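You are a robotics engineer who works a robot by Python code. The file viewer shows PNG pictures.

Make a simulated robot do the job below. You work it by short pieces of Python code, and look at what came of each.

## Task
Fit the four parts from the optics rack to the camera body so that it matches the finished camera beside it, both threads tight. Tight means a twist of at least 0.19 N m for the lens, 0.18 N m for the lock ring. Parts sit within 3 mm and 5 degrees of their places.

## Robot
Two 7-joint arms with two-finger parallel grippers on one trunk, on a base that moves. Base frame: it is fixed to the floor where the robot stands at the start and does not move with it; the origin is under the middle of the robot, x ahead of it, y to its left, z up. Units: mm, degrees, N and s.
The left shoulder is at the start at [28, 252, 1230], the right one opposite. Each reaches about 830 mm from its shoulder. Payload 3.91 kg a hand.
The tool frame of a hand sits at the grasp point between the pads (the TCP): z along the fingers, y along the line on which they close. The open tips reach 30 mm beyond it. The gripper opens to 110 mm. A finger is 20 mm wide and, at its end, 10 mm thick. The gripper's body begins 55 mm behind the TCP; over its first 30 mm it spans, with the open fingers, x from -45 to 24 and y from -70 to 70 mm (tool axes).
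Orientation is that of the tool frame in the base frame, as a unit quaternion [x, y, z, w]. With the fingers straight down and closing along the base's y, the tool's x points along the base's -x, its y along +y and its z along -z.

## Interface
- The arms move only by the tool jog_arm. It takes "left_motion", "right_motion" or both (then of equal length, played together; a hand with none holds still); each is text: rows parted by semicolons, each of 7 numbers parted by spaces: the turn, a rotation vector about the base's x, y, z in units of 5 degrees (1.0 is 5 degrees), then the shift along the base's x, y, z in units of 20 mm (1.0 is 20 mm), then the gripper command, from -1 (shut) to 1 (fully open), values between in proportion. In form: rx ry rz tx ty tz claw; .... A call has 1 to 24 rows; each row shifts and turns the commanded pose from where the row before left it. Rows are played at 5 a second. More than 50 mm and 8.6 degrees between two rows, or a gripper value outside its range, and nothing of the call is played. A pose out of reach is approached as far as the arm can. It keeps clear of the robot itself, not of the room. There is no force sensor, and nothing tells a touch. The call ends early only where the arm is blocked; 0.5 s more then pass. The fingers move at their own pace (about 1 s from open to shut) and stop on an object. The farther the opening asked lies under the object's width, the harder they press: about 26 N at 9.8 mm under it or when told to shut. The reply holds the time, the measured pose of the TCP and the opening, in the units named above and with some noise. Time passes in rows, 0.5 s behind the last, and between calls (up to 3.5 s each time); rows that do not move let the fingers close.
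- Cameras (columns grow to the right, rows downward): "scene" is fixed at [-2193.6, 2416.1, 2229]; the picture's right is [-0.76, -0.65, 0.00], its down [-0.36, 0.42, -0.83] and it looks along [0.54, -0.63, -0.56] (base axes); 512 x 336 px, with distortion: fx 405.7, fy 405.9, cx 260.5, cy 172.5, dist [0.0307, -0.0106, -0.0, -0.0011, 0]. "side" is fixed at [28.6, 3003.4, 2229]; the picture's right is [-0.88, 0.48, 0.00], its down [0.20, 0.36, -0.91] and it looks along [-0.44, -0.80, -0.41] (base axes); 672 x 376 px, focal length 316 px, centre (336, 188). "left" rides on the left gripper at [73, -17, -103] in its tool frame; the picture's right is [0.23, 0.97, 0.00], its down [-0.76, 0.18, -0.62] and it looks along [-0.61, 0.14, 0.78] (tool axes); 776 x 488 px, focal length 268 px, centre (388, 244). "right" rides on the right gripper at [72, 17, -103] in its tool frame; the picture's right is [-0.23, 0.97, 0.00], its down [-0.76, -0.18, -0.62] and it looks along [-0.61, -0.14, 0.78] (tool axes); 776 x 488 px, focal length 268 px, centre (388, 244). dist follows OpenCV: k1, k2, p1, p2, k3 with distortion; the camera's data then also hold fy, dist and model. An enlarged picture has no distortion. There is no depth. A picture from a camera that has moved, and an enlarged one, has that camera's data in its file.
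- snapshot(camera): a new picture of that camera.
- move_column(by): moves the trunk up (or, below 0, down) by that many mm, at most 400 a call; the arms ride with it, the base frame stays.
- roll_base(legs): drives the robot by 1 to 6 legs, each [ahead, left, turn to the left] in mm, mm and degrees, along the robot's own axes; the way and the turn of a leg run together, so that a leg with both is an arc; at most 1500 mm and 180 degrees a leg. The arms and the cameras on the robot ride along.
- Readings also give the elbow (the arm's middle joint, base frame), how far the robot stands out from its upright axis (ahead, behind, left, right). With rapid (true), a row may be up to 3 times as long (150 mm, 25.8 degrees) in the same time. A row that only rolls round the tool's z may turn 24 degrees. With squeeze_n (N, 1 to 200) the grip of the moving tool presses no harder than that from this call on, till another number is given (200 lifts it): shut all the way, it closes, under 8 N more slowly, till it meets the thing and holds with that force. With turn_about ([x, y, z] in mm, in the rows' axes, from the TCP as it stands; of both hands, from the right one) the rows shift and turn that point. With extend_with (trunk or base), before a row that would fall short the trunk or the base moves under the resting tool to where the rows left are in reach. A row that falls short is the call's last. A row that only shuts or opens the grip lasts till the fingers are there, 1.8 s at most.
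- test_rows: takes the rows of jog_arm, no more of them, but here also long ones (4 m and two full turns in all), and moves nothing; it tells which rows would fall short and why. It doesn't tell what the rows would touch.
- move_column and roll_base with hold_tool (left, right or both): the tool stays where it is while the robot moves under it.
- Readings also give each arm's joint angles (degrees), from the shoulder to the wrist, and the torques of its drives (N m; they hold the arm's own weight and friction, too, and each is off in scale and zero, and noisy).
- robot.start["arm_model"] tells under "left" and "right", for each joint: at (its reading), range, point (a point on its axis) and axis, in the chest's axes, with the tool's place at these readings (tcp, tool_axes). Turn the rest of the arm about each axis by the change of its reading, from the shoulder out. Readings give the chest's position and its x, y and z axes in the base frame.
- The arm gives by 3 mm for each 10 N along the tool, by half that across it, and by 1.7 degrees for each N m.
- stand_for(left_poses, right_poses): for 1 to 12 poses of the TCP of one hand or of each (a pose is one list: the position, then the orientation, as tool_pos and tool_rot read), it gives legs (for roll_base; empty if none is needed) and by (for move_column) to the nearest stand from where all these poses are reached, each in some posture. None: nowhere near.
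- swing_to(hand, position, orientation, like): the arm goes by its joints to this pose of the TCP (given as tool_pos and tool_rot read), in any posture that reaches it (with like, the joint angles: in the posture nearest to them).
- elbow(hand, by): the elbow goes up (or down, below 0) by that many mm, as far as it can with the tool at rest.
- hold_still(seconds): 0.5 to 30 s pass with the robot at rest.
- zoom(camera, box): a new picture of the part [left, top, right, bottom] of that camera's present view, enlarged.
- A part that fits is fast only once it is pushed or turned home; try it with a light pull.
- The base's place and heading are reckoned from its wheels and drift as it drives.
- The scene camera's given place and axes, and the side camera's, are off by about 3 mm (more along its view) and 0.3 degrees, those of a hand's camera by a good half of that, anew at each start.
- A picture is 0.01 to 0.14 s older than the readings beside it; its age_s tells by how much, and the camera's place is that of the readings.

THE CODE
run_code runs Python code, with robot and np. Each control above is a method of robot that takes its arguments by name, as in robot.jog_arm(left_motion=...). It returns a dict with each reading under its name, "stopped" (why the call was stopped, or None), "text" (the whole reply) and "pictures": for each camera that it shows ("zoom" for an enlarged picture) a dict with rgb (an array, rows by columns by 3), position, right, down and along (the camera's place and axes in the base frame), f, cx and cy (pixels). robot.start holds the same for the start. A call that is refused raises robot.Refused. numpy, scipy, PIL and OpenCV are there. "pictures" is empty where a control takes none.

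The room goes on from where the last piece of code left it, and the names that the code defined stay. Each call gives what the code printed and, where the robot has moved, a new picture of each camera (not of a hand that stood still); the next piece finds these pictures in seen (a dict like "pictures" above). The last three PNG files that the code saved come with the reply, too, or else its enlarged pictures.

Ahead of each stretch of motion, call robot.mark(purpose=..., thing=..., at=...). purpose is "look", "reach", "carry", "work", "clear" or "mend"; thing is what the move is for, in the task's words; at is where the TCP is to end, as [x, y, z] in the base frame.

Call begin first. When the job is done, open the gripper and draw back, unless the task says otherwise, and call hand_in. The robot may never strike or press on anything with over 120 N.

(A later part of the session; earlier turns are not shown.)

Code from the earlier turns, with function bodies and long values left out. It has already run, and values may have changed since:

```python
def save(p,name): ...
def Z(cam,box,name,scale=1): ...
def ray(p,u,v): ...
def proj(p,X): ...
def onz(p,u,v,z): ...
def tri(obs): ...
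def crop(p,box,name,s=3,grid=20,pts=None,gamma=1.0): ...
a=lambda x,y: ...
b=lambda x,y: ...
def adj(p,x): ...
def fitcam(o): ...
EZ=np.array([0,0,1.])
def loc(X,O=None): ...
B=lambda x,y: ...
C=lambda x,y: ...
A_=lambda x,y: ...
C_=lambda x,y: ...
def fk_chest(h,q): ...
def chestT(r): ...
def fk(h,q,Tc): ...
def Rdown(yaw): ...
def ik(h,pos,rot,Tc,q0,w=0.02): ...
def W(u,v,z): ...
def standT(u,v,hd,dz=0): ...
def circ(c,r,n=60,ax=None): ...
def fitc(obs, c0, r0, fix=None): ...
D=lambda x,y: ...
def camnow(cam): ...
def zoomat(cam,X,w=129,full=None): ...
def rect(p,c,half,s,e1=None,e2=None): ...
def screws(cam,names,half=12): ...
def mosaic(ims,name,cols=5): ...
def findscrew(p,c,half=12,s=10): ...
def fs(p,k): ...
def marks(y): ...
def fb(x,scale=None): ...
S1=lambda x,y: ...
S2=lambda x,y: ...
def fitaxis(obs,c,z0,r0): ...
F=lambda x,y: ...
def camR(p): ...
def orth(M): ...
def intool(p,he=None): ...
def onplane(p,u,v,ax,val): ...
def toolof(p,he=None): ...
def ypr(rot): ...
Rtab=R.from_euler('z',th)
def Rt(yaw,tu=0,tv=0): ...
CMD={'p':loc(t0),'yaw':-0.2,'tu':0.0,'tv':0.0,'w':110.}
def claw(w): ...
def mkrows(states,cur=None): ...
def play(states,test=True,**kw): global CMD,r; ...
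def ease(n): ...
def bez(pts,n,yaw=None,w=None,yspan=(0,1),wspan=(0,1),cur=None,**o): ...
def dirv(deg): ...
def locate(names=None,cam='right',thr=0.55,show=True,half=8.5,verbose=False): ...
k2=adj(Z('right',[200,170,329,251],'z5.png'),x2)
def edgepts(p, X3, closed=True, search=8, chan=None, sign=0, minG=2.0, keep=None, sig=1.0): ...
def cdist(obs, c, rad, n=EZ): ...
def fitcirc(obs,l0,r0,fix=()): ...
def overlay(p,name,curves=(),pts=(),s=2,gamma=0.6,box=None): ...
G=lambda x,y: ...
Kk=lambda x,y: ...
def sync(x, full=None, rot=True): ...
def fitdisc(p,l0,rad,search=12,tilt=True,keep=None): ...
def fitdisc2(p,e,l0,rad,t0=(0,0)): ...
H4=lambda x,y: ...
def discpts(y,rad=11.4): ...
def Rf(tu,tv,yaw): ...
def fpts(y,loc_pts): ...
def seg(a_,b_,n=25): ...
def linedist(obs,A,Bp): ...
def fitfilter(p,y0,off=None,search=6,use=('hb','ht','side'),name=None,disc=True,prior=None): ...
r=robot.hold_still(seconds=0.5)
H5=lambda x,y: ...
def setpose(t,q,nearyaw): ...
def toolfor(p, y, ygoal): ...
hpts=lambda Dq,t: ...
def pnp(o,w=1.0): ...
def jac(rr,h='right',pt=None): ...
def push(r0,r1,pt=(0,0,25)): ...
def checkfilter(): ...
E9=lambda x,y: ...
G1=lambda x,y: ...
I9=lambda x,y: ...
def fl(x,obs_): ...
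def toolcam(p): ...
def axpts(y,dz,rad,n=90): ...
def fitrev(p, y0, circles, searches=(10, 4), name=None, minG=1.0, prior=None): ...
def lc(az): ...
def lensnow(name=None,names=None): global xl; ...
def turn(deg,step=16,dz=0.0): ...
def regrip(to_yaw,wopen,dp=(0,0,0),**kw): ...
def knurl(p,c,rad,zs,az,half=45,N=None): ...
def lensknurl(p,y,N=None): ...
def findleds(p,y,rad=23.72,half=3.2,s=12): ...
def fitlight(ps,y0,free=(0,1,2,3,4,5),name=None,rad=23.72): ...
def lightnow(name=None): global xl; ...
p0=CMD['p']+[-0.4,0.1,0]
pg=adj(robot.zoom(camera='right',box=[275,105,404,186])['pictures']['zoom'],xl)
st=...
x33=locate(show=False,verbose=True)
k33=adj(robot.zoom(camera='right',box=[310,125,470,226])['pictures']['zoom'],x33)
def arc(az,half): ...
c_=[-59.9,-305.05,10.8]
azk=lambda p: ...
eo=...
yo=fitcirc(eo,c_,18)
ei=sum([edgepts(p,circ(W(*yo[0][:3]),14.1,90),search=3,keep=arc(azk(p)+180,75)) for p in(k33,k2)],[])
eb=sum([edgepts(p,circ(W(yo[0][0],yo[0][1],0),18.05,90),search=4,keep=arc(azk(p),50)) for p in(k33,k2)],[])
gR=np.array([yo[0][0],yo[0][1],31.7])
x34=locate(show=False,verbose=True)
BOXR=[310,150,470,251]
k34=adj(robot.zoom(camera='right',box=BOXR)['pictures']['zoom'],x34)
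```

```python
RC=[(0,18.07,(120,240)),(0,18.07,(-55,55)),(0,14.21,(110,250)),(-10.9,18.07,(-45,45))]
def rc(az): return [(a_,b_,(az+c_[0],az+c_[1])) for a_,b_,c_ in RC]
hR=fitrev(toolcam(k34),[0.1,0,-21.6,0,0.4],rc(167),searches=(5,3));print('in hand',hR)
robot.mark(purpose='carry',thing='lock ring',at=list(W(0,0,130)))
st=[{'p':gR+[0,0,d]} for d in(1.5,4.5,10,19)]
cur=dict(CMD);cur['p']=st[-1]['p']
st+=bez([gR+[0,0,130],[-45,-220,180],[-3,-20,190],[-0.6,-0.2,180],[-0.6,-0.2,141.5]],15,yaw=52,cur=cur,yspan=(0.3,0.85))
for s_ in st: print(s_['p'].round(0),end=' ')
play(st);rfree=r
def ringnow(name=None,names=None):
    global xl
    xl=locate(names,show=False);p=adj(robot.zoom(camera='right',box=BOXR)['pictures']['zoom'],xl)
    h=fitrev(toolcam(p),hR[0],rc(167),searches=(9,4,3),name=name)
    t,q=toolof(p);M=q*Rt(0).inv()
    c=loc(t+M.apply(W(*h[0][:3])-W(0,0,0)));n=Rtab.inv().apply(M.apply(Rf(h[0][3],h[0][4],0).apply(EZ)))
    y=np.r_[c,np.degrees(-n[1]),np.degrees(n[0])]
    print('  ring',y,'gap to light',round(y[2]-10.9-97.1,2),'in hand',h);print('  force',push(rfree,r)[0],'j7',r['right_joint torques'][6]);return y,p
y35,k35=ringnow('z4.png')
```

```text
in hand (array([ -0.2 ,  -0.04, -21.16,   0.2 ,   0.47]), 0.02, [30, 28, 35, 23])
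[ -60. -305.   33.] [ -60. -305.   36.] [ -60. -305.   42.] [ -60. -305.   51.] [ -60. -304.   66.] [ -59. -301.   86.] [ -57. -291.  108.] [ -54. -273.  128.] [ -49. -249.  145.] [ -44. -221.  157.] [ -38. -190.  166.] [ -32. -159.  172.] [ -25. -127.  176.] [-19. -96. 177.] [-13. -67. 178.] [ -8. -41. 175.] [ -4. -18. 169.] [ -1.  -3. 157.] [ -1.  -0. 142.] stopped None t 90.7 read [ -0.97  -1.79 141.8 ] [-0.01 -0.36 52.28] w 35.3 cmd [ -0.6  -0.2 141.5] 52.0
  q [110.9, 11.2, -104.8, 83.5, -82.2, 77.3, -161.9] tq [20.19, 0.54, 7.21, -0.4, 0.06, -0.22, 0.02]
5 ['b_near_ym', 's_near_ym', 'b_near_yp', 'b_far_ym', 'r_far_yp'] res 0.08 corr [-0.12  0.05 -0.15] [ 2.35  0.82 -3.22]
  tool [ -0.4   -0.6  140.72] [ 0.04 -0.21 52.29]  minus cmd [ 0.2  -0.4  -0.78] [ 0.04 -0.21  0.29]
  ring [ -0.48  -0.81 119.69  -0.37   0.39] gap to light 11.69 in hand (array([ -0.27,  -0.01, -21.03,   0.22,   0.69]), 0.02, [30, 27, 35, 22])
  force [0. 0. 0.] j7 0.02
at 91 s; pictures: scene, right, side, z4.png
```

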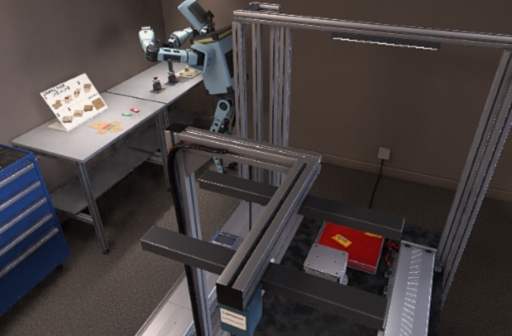

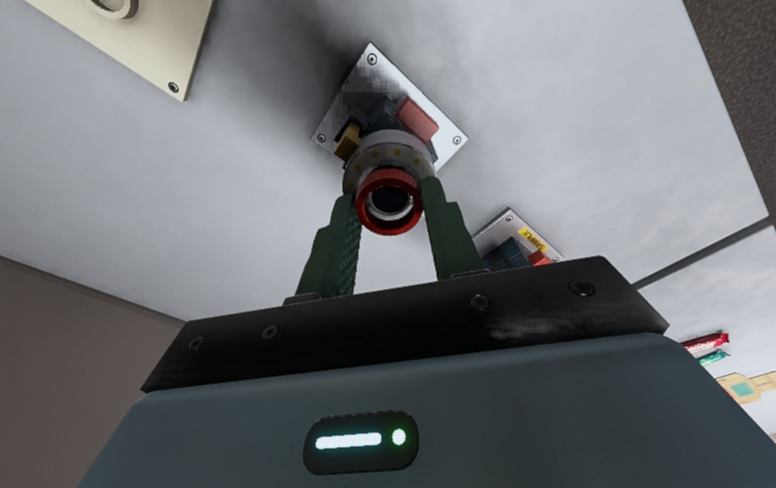

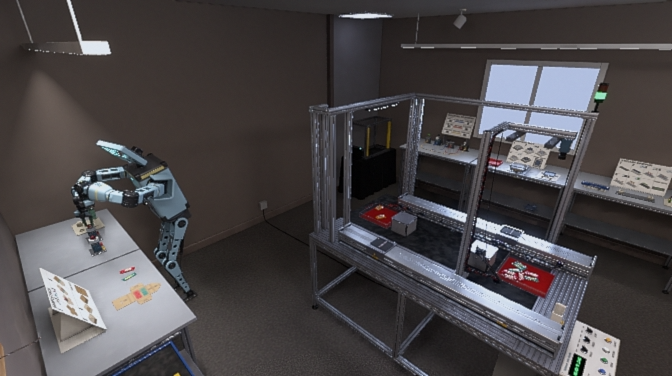

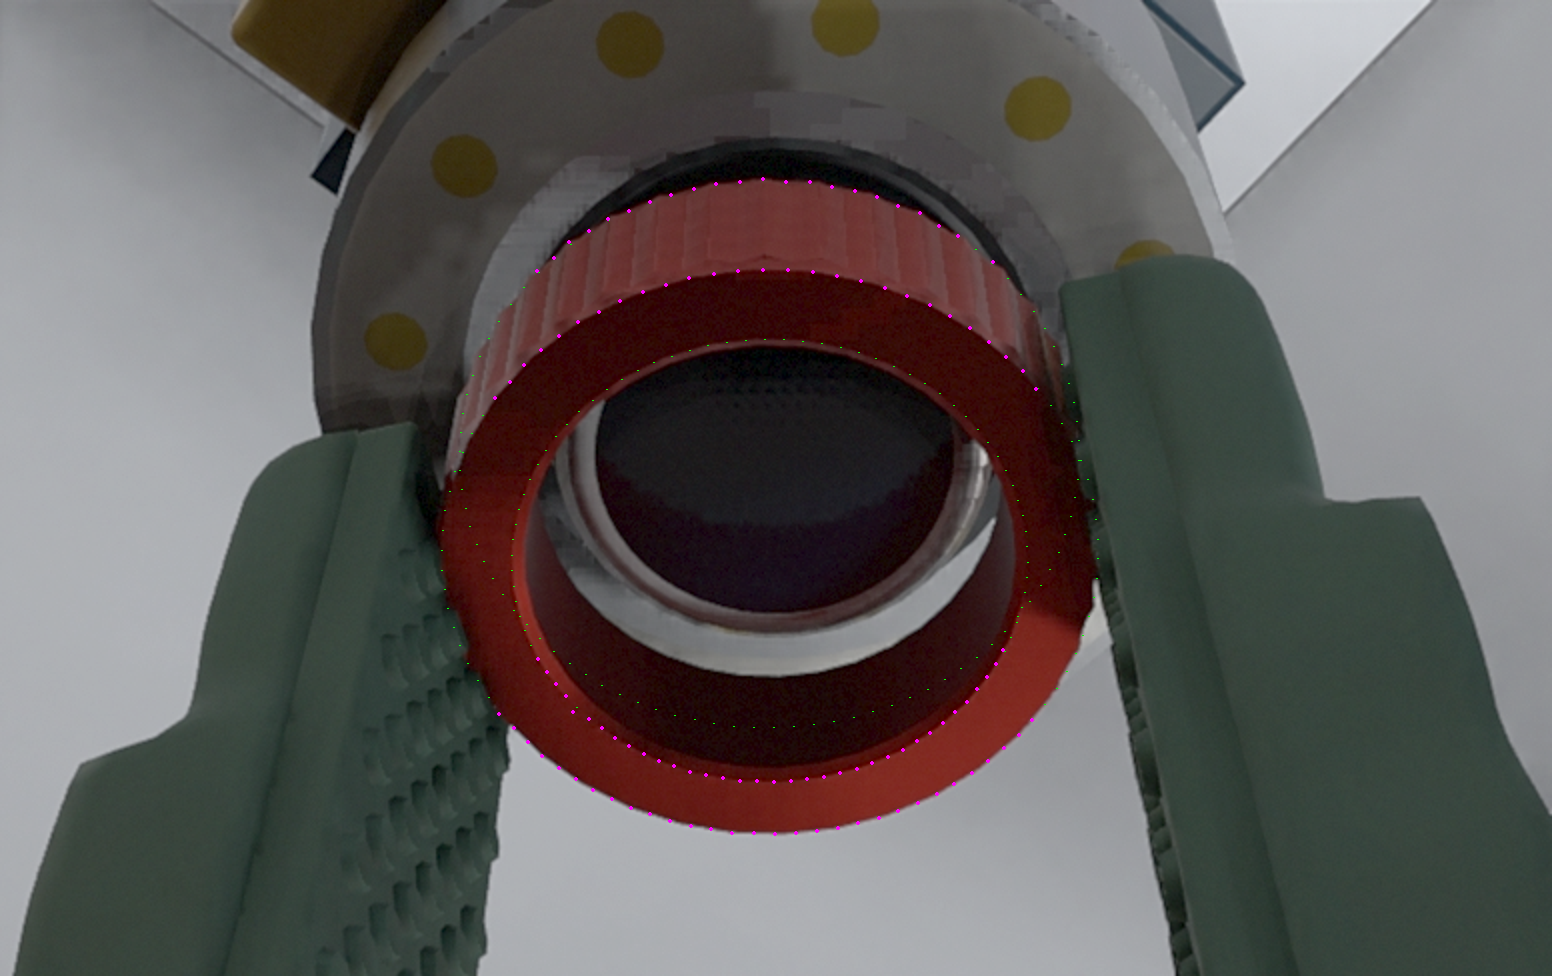

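```python
sync(xl,rot=False);p0=CMD['p']+[0.25,0.7,0]
play([{'p':np.r_[p0[:2],z]} for z in(139,137.2,135.4,133.6,132,130.8,130)])
y36,k36=ringnow('z4.png')
```

```text
CMD {'p': array([ -0.4 ,  -0.6 , 140.72]), 'yaw': np.float64(52.0), 'tu': np.float64(0.0), 'tv': np.float64(0.0), 'w': 0}
stopped None t 92.3 read [  0.56  -0.91 131.9 ] [-0.01 -0.36 52.44] w 35.3 cmd [ -0.15   0.1  130.  ] 52.0
  q [109.9, 10.9, -105.2, 82.9, -82.9, 76.6, -162.0] tq [19.6, 1.45, 7.04, -0.88, -0.15, -0.28, -0.05]
5 ['b_near_ym', 's_near_ym', 'b_near_yp', 'b_far_ym', 'r_far_yp'] res 0.08 corr [-0.04  0.09 -0.11] [ 1.26 -0.43 -1.15]
  tool [  0.18   0.24 131.4 ] [ 0.04 -0.21 52.31]  minus cmd [0.32 0.14 1.4 ] [ 0.04 -0.21  0.31]
  ring [  0.15   0.07 110.15  -0.2    0.22] gap to light 2.15 in hand (array([ -0.21,  -0.03, -21.25,   0.2 ,   0.45]), 0.02, [28, 28, 35, 22])
  force [ 1.14 -0.16 -1.03] j7 -0.05
at 92 s; pictures: scene, right, side, z4.png
```

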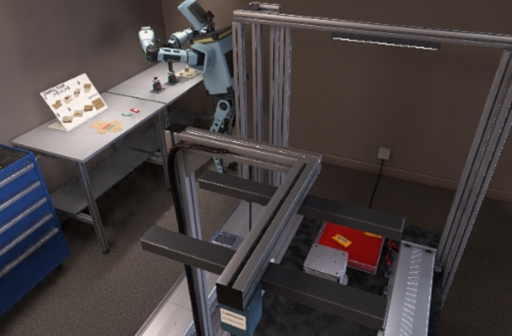

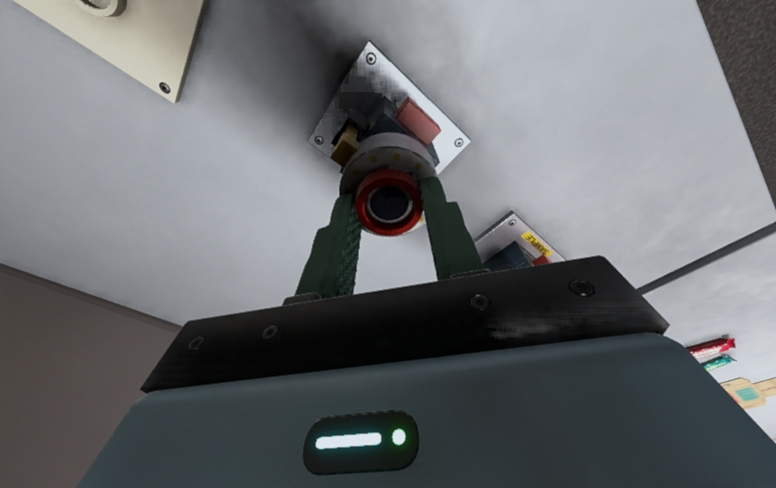

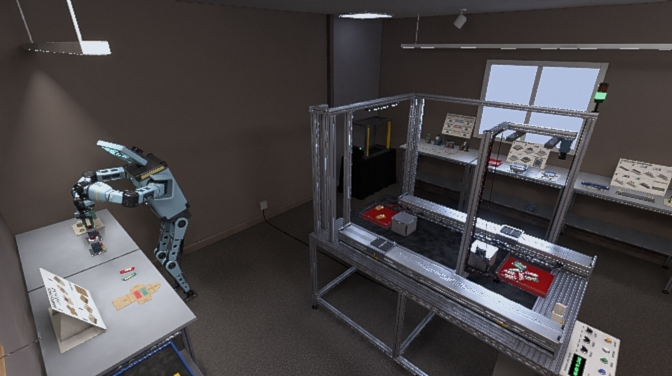

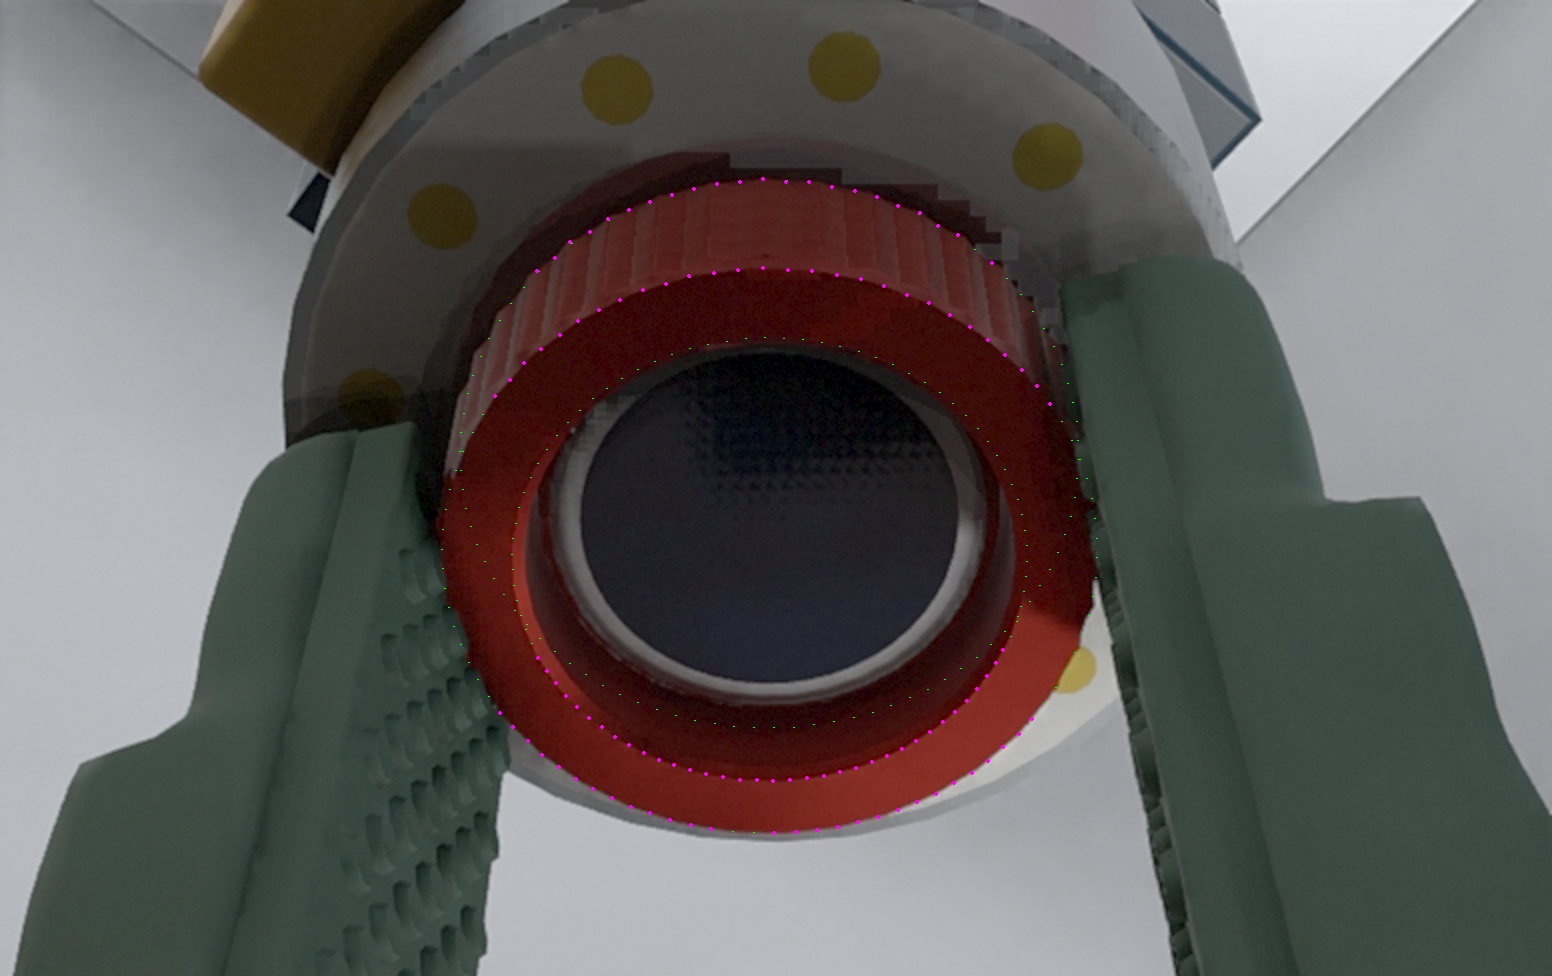

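```python
robot.mark(purpose='work',thing='lock ring',at=list(W(0,0,129.3)))
play([{'p':CMD['p']+[-0.1,0,-1.0]}]+turn(-120,step=15),squeeze_n=16)
y37,k37=ringnow('z4.png')
```

```text
stopped None t 94.5 read [  0.6   -1.44 131.7 ] [ -0.41   0.06 -67.61] w 35.4 cmd [ -0.25   0.1  129.  ] -68.0
  q [114.7, 9.1, -111.8, 82.4, -76.7, 72.2, -43.2] tq [18.08, -0.44, 6.12, -0.07, 0.37, -0.76, 0.0]
3 ['b_near_yp', 'r_near_yp', 'b_far_yp'] res 0.49 corr [ 0.04 -0.42  0.99] [-4.05  1.6  -1.99]
  tool [ -0.83   0.26 131.24] [ -0.57  -0.37 -66.72]  minus cmd [-0.58  0.17  2.24] [-0.57 -0.37  1.28]
  ring [ -0.8    0.27 110.1    0.01  -0.35] gap to light 2.1 in hand (array([ -0.24,  -0.01, -21.14,   0.21,   0.54]), 0.024, [28, 26, 29, 23])
  force [-0.19  2.55 -5.31] j7 0.0
at 94 s; pictures: scene, right, side, z4.png
```

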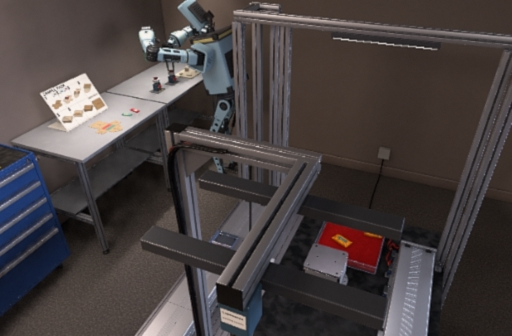

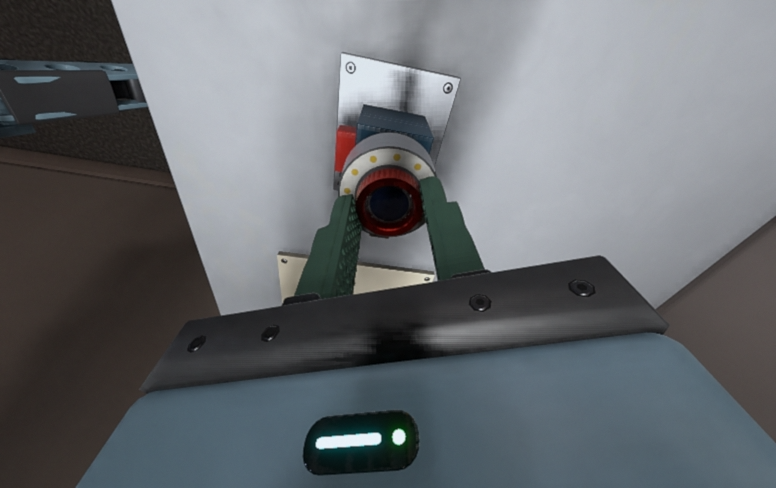

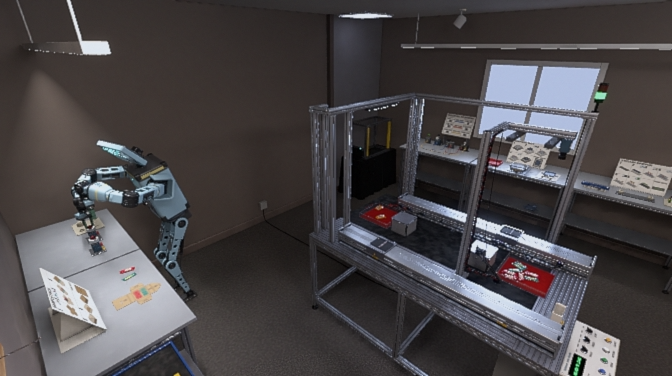

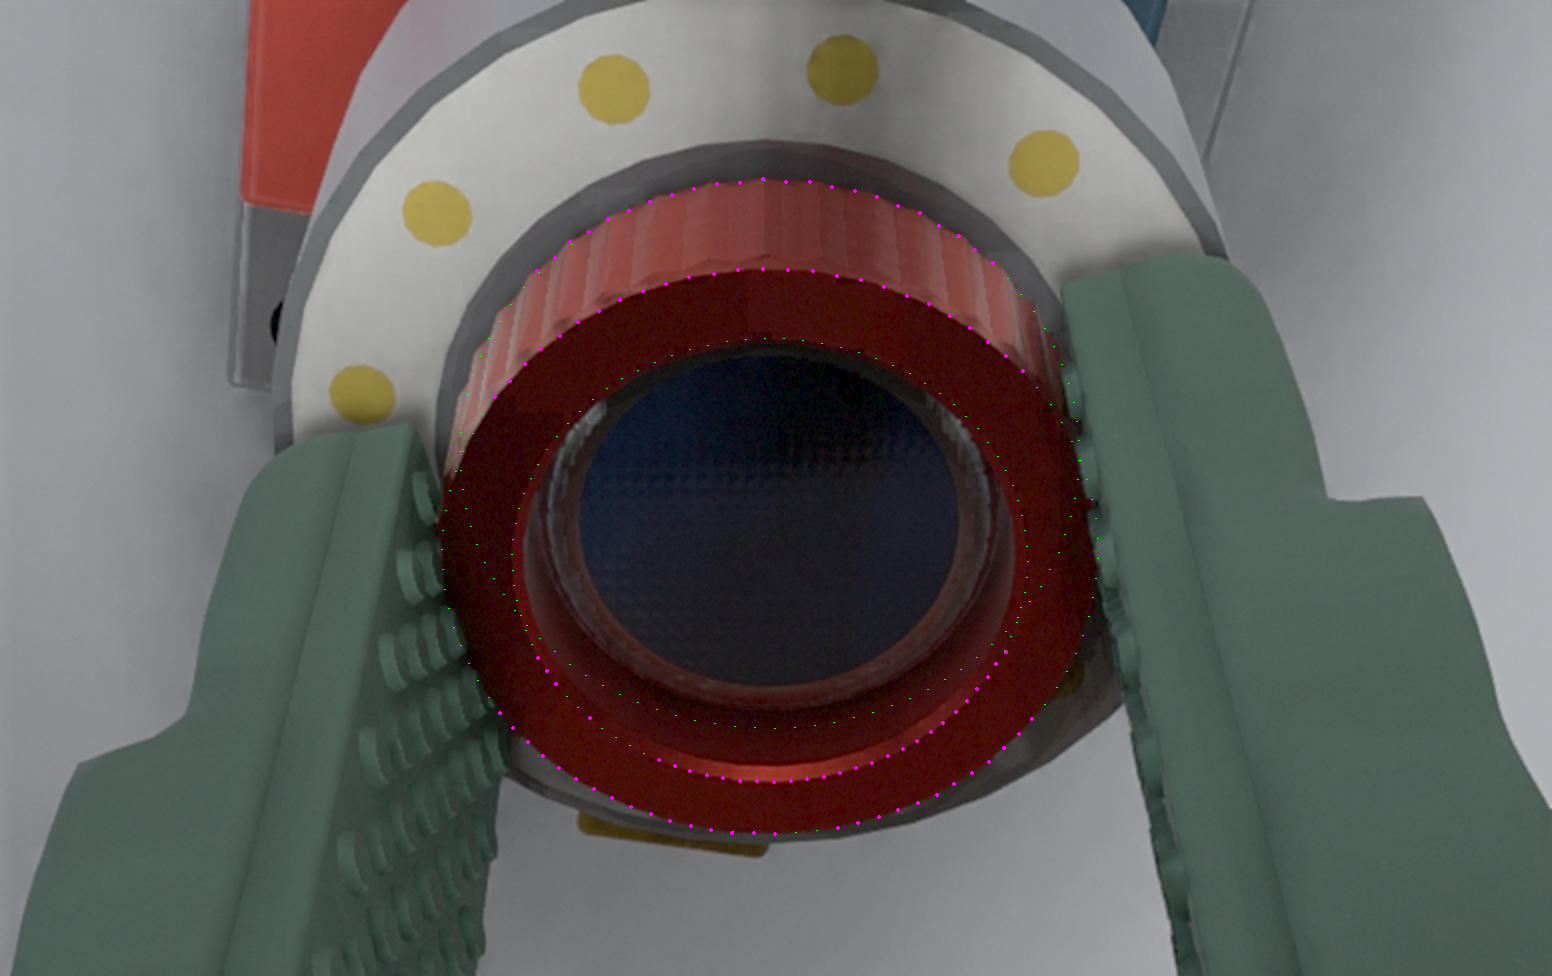

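```python
play(turn(-210,step=20))
y38,k38=ringnow('z4.png')
```

```text
stopped None t 97.0 read [ -0.93  -0.97 131.7 ] [ 0.28 -0.23 81.97] w 35.2 cmd [ -0.25   0.1  129.  ] -278.0
  q [128.8, 0.9, -132.8, 83.3, -54.6, 55.4, 159.5] tq [18.35, 1.99, 4.59, -2.46, 0.23, -0.18, 0.04]
4 ['b_near_ym', 'b_near_yp', 'b_far_ym', 's_far_ym'] res 0.05 corr [-0.14  0.12  0.13] [ 1.17 -0.42 -0.86]
  tool [ -0.02   0.13 130.54] [ 0.3  -0.07 82.21]  minus cmd [0.23 0.03 1.54] [ 0.3  -0.07  0.21]
  ring [  0.01   0.13 109.33  -0.18  -0.04] gap to light 1.33 in hand (array([ -0.11,  -0.02, -21.21,  -0.04,   0.48]), 0.022, [30, 28, 35, 23])
  force [ 1.36 -1.09 -3.43] j7 0.04
at 97 s; pictures: scene, right, side, z4.png
```

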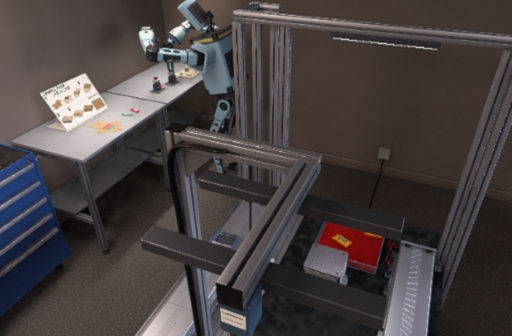

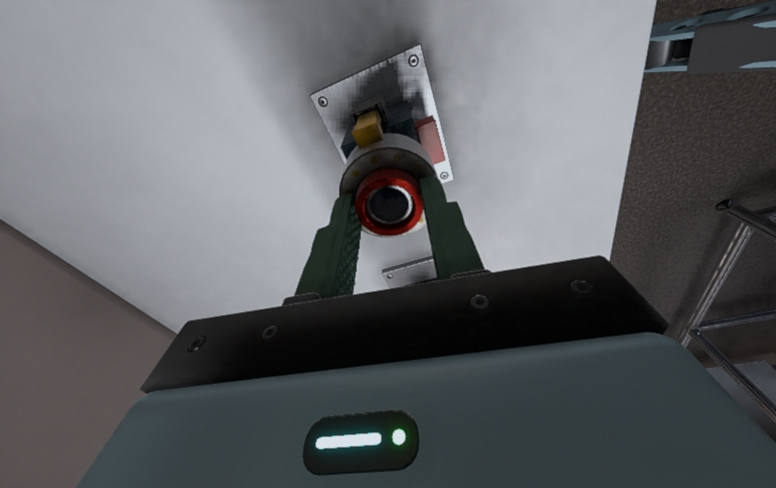

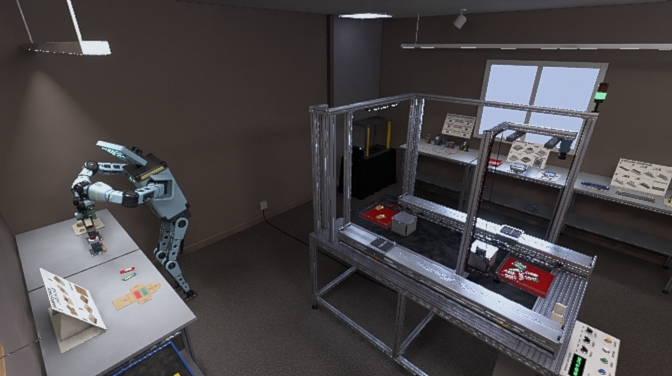

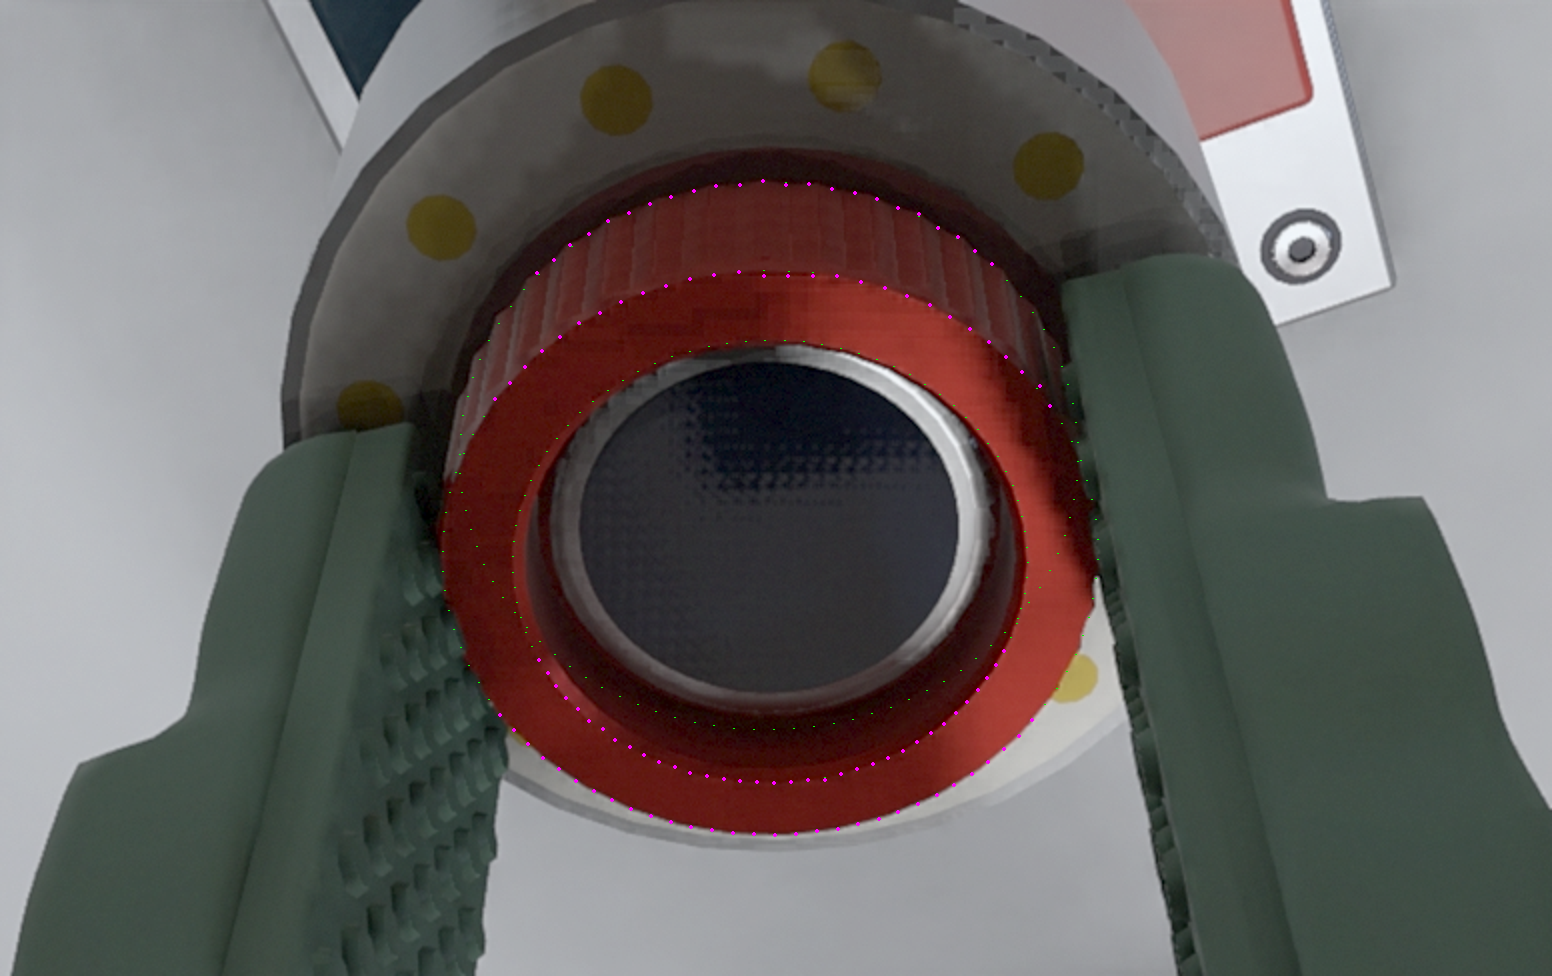

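```python
regrip(52,50,dp=(0,0,0.2),squeeze_n=16)
rfree=r
y39,k39=ringnow()
play(turn(-332,step=20,dz=0))
y40,k40=ringnow('z4.png')
```

```text
stopped None t 101.8 read [  0.04  -1.9  130.3 ] [ 0.25 -0.4  52.28] w 35.2 cmd [ -0.25   0.1  129.2 ] 52.0
  q [109.9, 11.1, -104.9, 83.3, -83.1, 76.6, -161.7] tq [20.19, 1.1, 7.09, 0.69, 0.47, 0.07, 0.01]
5 ['b_near_ym', 's_near_ym', 'b_near_yp', 'b_far_ym', 'r_far_yp'] res 0.05 corr [ 0.07  0.05 -0.15] [ 0.54 -0.68 -1.92]
  tool [  0.49   0.61 129.88] [ 0.31 -0.24 52.21]  minus cmd [0.73 0.51 0.68] [ 0.31 -0.24  0.21]
  ring [  0.09   0.06 109.4   -0.2    0.12] gap to light 1.4 in hand (array([ -0.81,  -0.02, -20.47,  -0.03,   0.62]), 0.019, [30, 28, 35, 23])
  force [0. 0. 0.] j7 0.01
stopped None t 106.2 read [ -0.2    0.38 129.5 ] [ 0.22 -0.14 80.26] w 35.2 cmd [ -0.25   0.1  129.2 ] -280.0
  q [128.3, 0.8, -132.5, 83.1, -55.2, 55.6, 161.5] tq [23.1, 3.76, 6.3, -4.0, 0.05, -0.07, -0.02]
4 ['b_near_ym', 'b_near_yp', 'b_far_ym', 's_far_ym'] res 0.07 corr [ 0.07  0.03 -0.19] [ 1.56  1.14 -0.99]
  tool [  0.08   0.79 129.16] [ 0.17 -0.1  80.22]  minus cmd [ 0.33  0.7  -0.04] [ 0.17 -0.1   0.22]
  ring [  0.01   0.13 108.6   -0.09  -0.05] gap to light 0.6 in hand (array([ -0.73,  -0.02, -20.56,  -0.  ,   0.26]), 0.024, [30, 28, 34, 23])
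  force [ 4.37 -1.62  5.62] j7 -0.02
at 106 s; pictures: scene, side, z4.png
```

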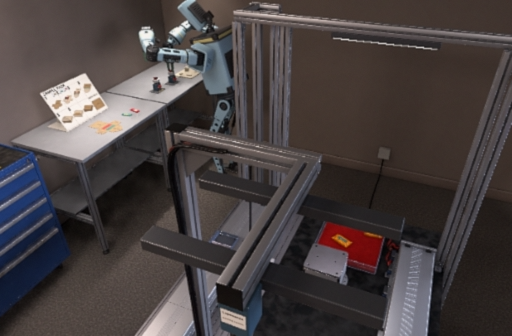

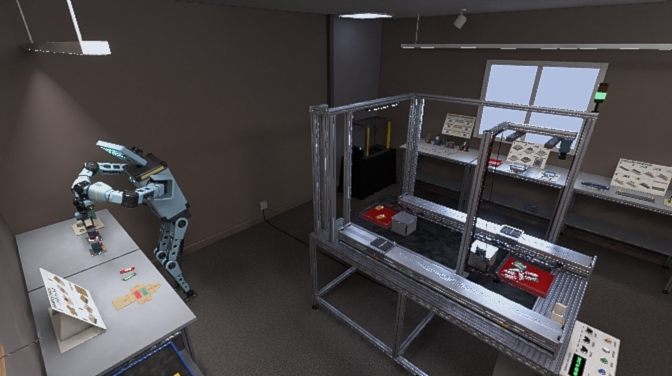

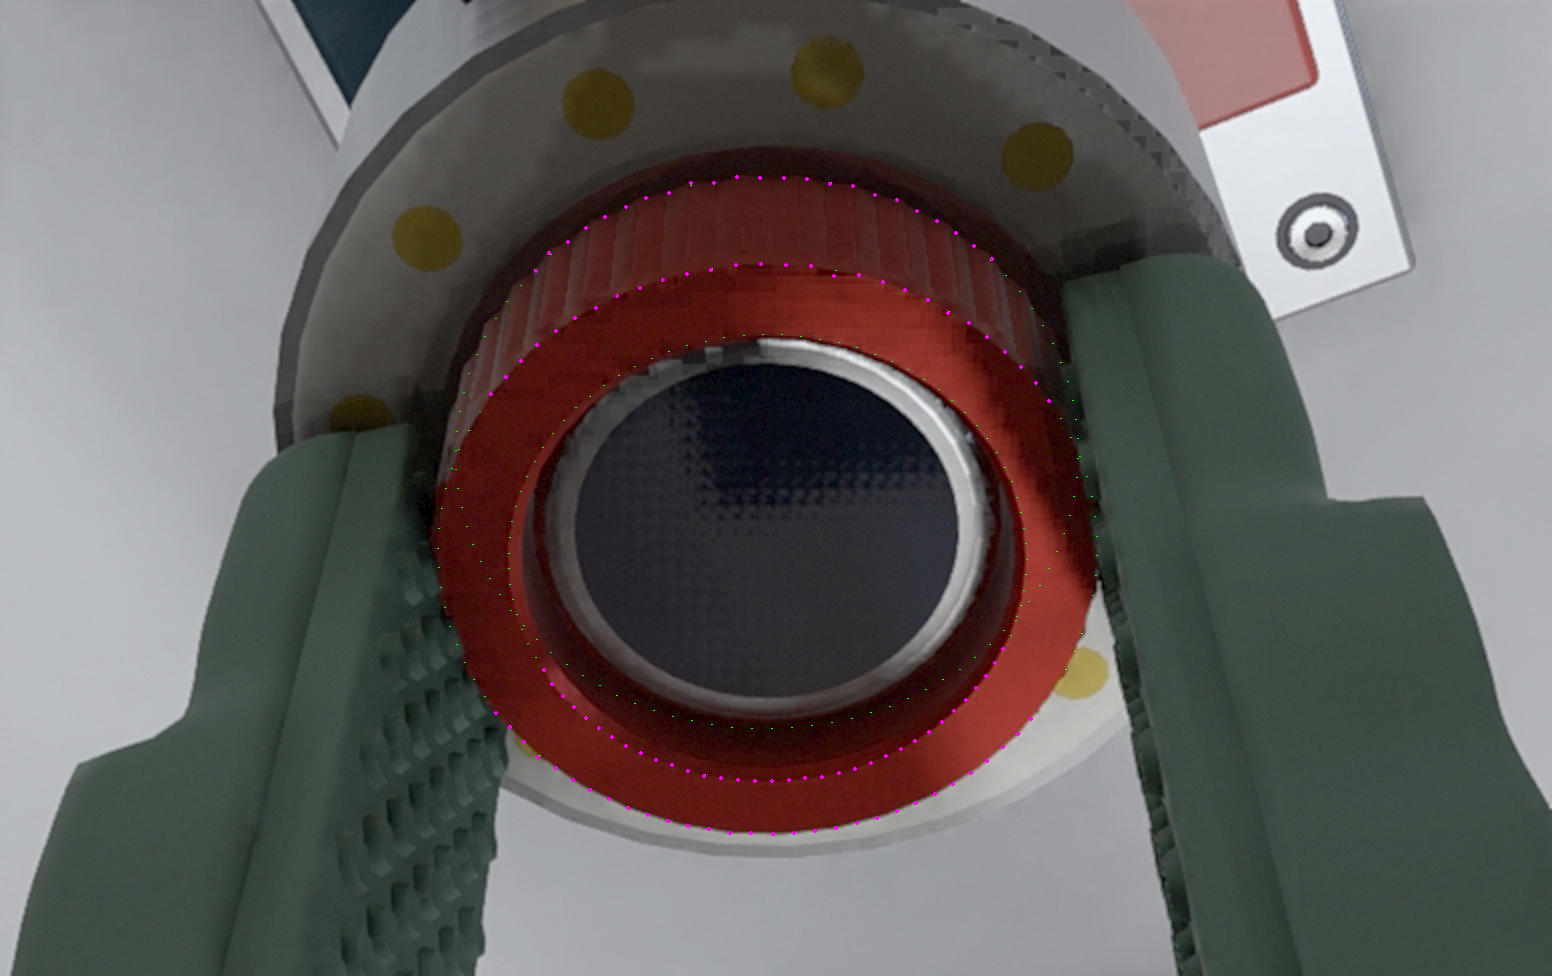

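```python
regrip(52,50,dp=(-0.35,-0.4,-0.2),squeeze_n=200)
rfree=r
y41,k41=ringnow()
play(turn(-240,step=20))
y42,k42=ringnow('z4.png')
def ringknurl(p,y,N=None):
    az=167+ypr(toolof(p)[1])[2];return knurl(p,y,18.1,y[2]-np.arange(2,9.5,0.5),az,N=N,half=55),round(ypr(toolof(p)[1])[2],2)
for p,y in((k39,y39),(k40,y40),(k41,y41),(k42,y42)): print(ringknurl(p,y))
```

```text
stopped None t 111.7 read [ -1.14  -1.32 131.4 ] [-0.11 -0.4  52.28] w 35.1 cmd [ -0.6  -0.3 129. ] 52.0
  q [109.8, 11.1, -104.8, 83.3, -83.3, 77.0, -161.7] tq [18.7, 0.46, 6.64, -0.62, -0.06, -0.31, -0.04]
5 ['b_near_ym', 's_near_ym', 'b_near_yp', 'b_far_ym', 'r_far_yp'] res 0.08 corr [-0.    0.13 -0.14] [ 1.92 -0.69 -1.25]
  tool [ -0.48  -0.44 130.9 ] [-0.   -0.25 52.28]  minus cmd [ 0.12 -0.14  1.9 ] [-0.   -0.25  0.28]
  ring [  0.08   0.08 108.61  -0.14   0.03] gap to light 0.61 in hand (array([  0.69,  -0.04, -22.3 ,   0.14,   0.28]), 0.018, [30, 28, 35, 23])
  force [0. 0. 0.] j7 -0.04
stopped None t 114.5 read [ -0.05  -1.87 132.4 ] [  0.39   0.15 171.98] w 35.1 cmd [ -0.6  -0.3 129. ] -188.0
  q [120.7, 6.7, -120.5, 82.9, -68.3, 64.8, 74.9] tq [17.69, 1.45, 5.44, -1.37, 0.33, 0.27, 0.02]
   drop b_near_ym 0.38
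7 ['b_near_ym', 's_near_ym', 'r_near_yp', 'b_far_ym', 's_far_ym', 'b_far_yp', 's_far_yp'] res 0.12 corr [-0.04 -0.12  0.33] [ 0.9   3.08 -0.28]
  tool [  0.53  -0.16 130.34] [  0.23   0.01 172.27]  minus cmd [1.13 0.14 1.34] [0.23 0.01 0.27]
  ring [ -0.12   0.05 108.1   -0.05  -0.19] gap to light 0.1 in hand (array([  0.65,  -0.03, -22.24,   0.25,   0.24]), 0.021, [29, 27, 33, 20])
  force [-1.87 -2.22 -0.24] j7 0.02
((np.int64(43), 0.36, 0.0136), np.float64(52.21))
((np.int64(43), 4.11, 0.0115), np.float64(80.22))
((np.int64(43), 1.66, 0.0108), np.float64(52.28))
((np.int64(43), 4.48, 0.0113), np.float64(172.27))
at 115 s; pictures: scene, right, side, z4.png
```

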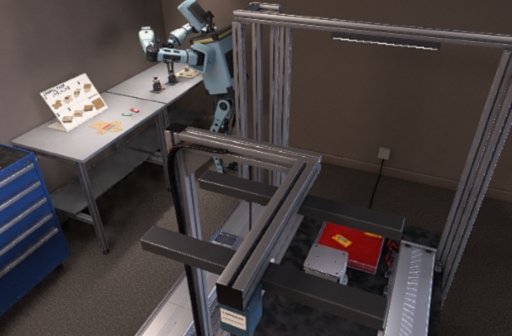

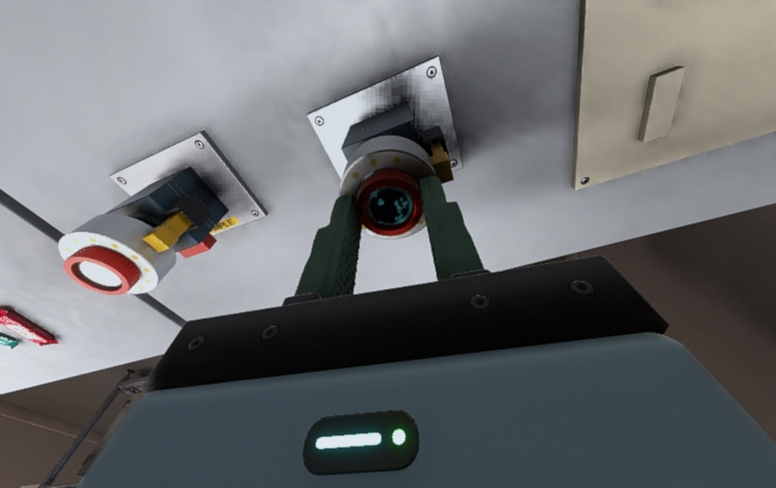

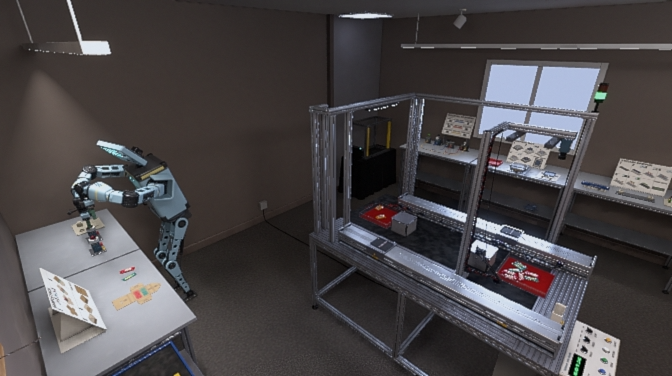

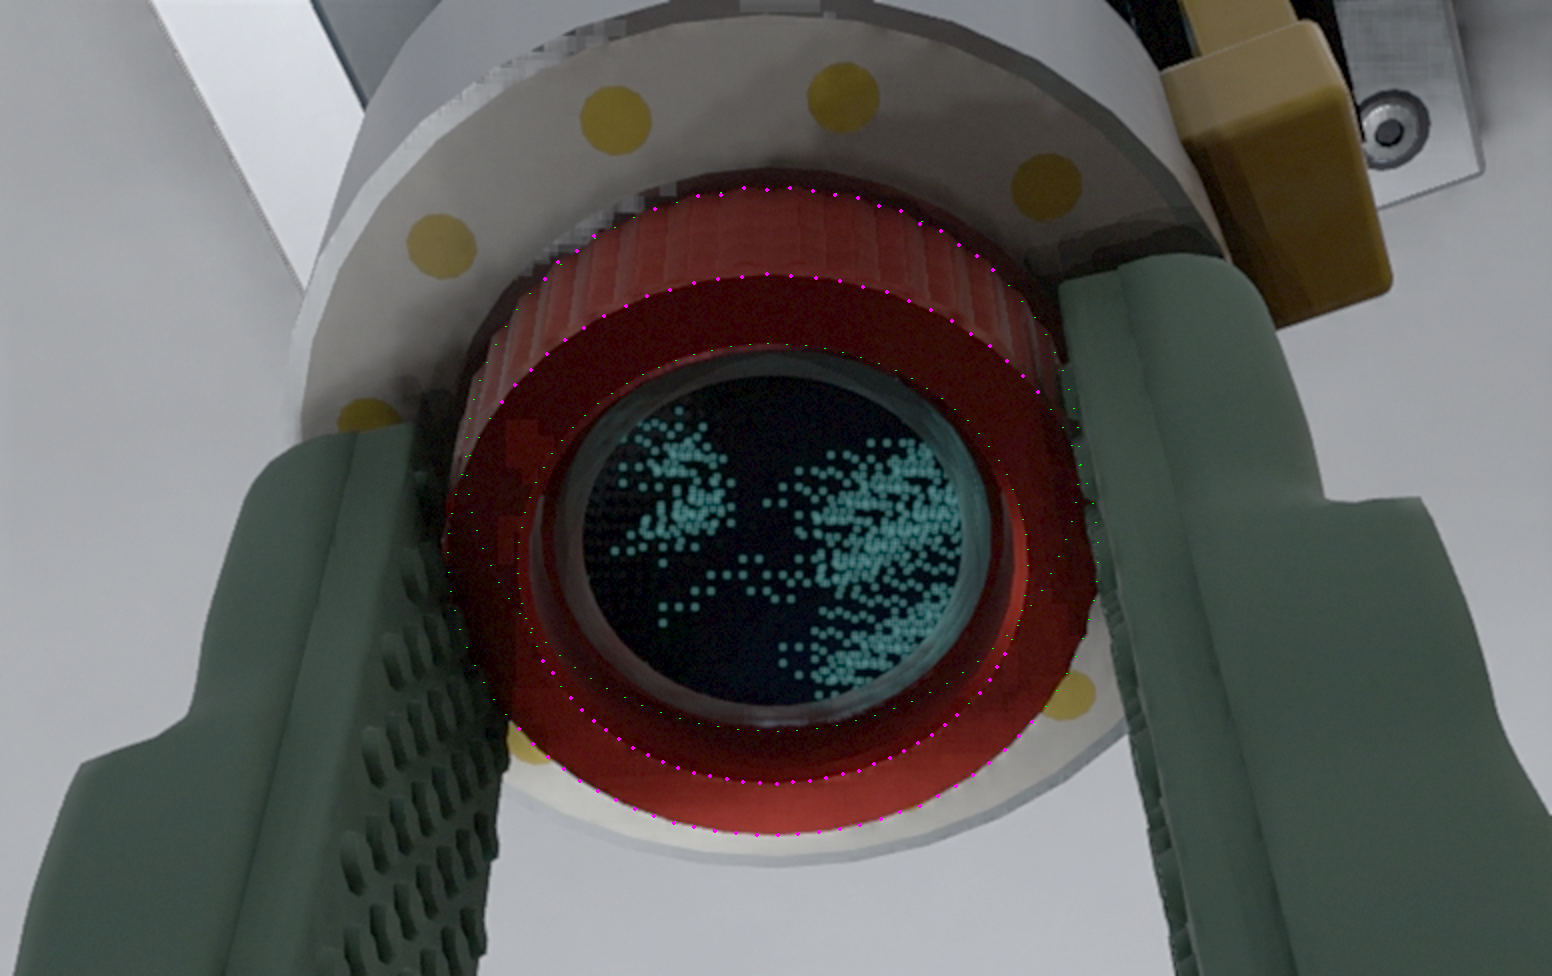

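```python
play(turn(-45,step=9))
y43,k43=ringnow('z4.png');print(ringknurl(k43,y43,43))
```

```text
stopped None t 115.9 read [ -0.39  -2.29 132.3 ] [  0.44  -0.17 126.91] w 35.1 cmd [ -0.6  -0.3 129. ] -233.0
  q [123.6, 5.1, -124.9, 83.4, -64.1, 61.1, 118.7] tq [18.03, 1.94, 4.85, -0.77, 0.38, 0.03, 0.02]
5 ['b_near_ym', 'b_far_ym', 's_far_ym', 'b_far_yp', 's_far_yp'] res 0.08 corr [-0.05  0.01  0.14] [ 1.95  2.35 -0.92]
  tool [  0.18  -0.59 130.23] [  0.34  -0.1  127.13]  minus cmd [ 0.78 -0.28  1.23] [ 0.34 -0.1   0.13]
  ring [ -0.18   0.18 107.82  -0.01  -0.04] gap to light -0.18 in hand (array([  0.74,  -0.06, -22.42,   0.26,   0.24]), 0.025, [30, 28, 34, 23])
  force [-1.59 -1.47 -1.51] j7 0.02
((43, 1.79, 0.012), np.float64(127.13))
at 116 s; pictures: scene, right, side, z4.png
```

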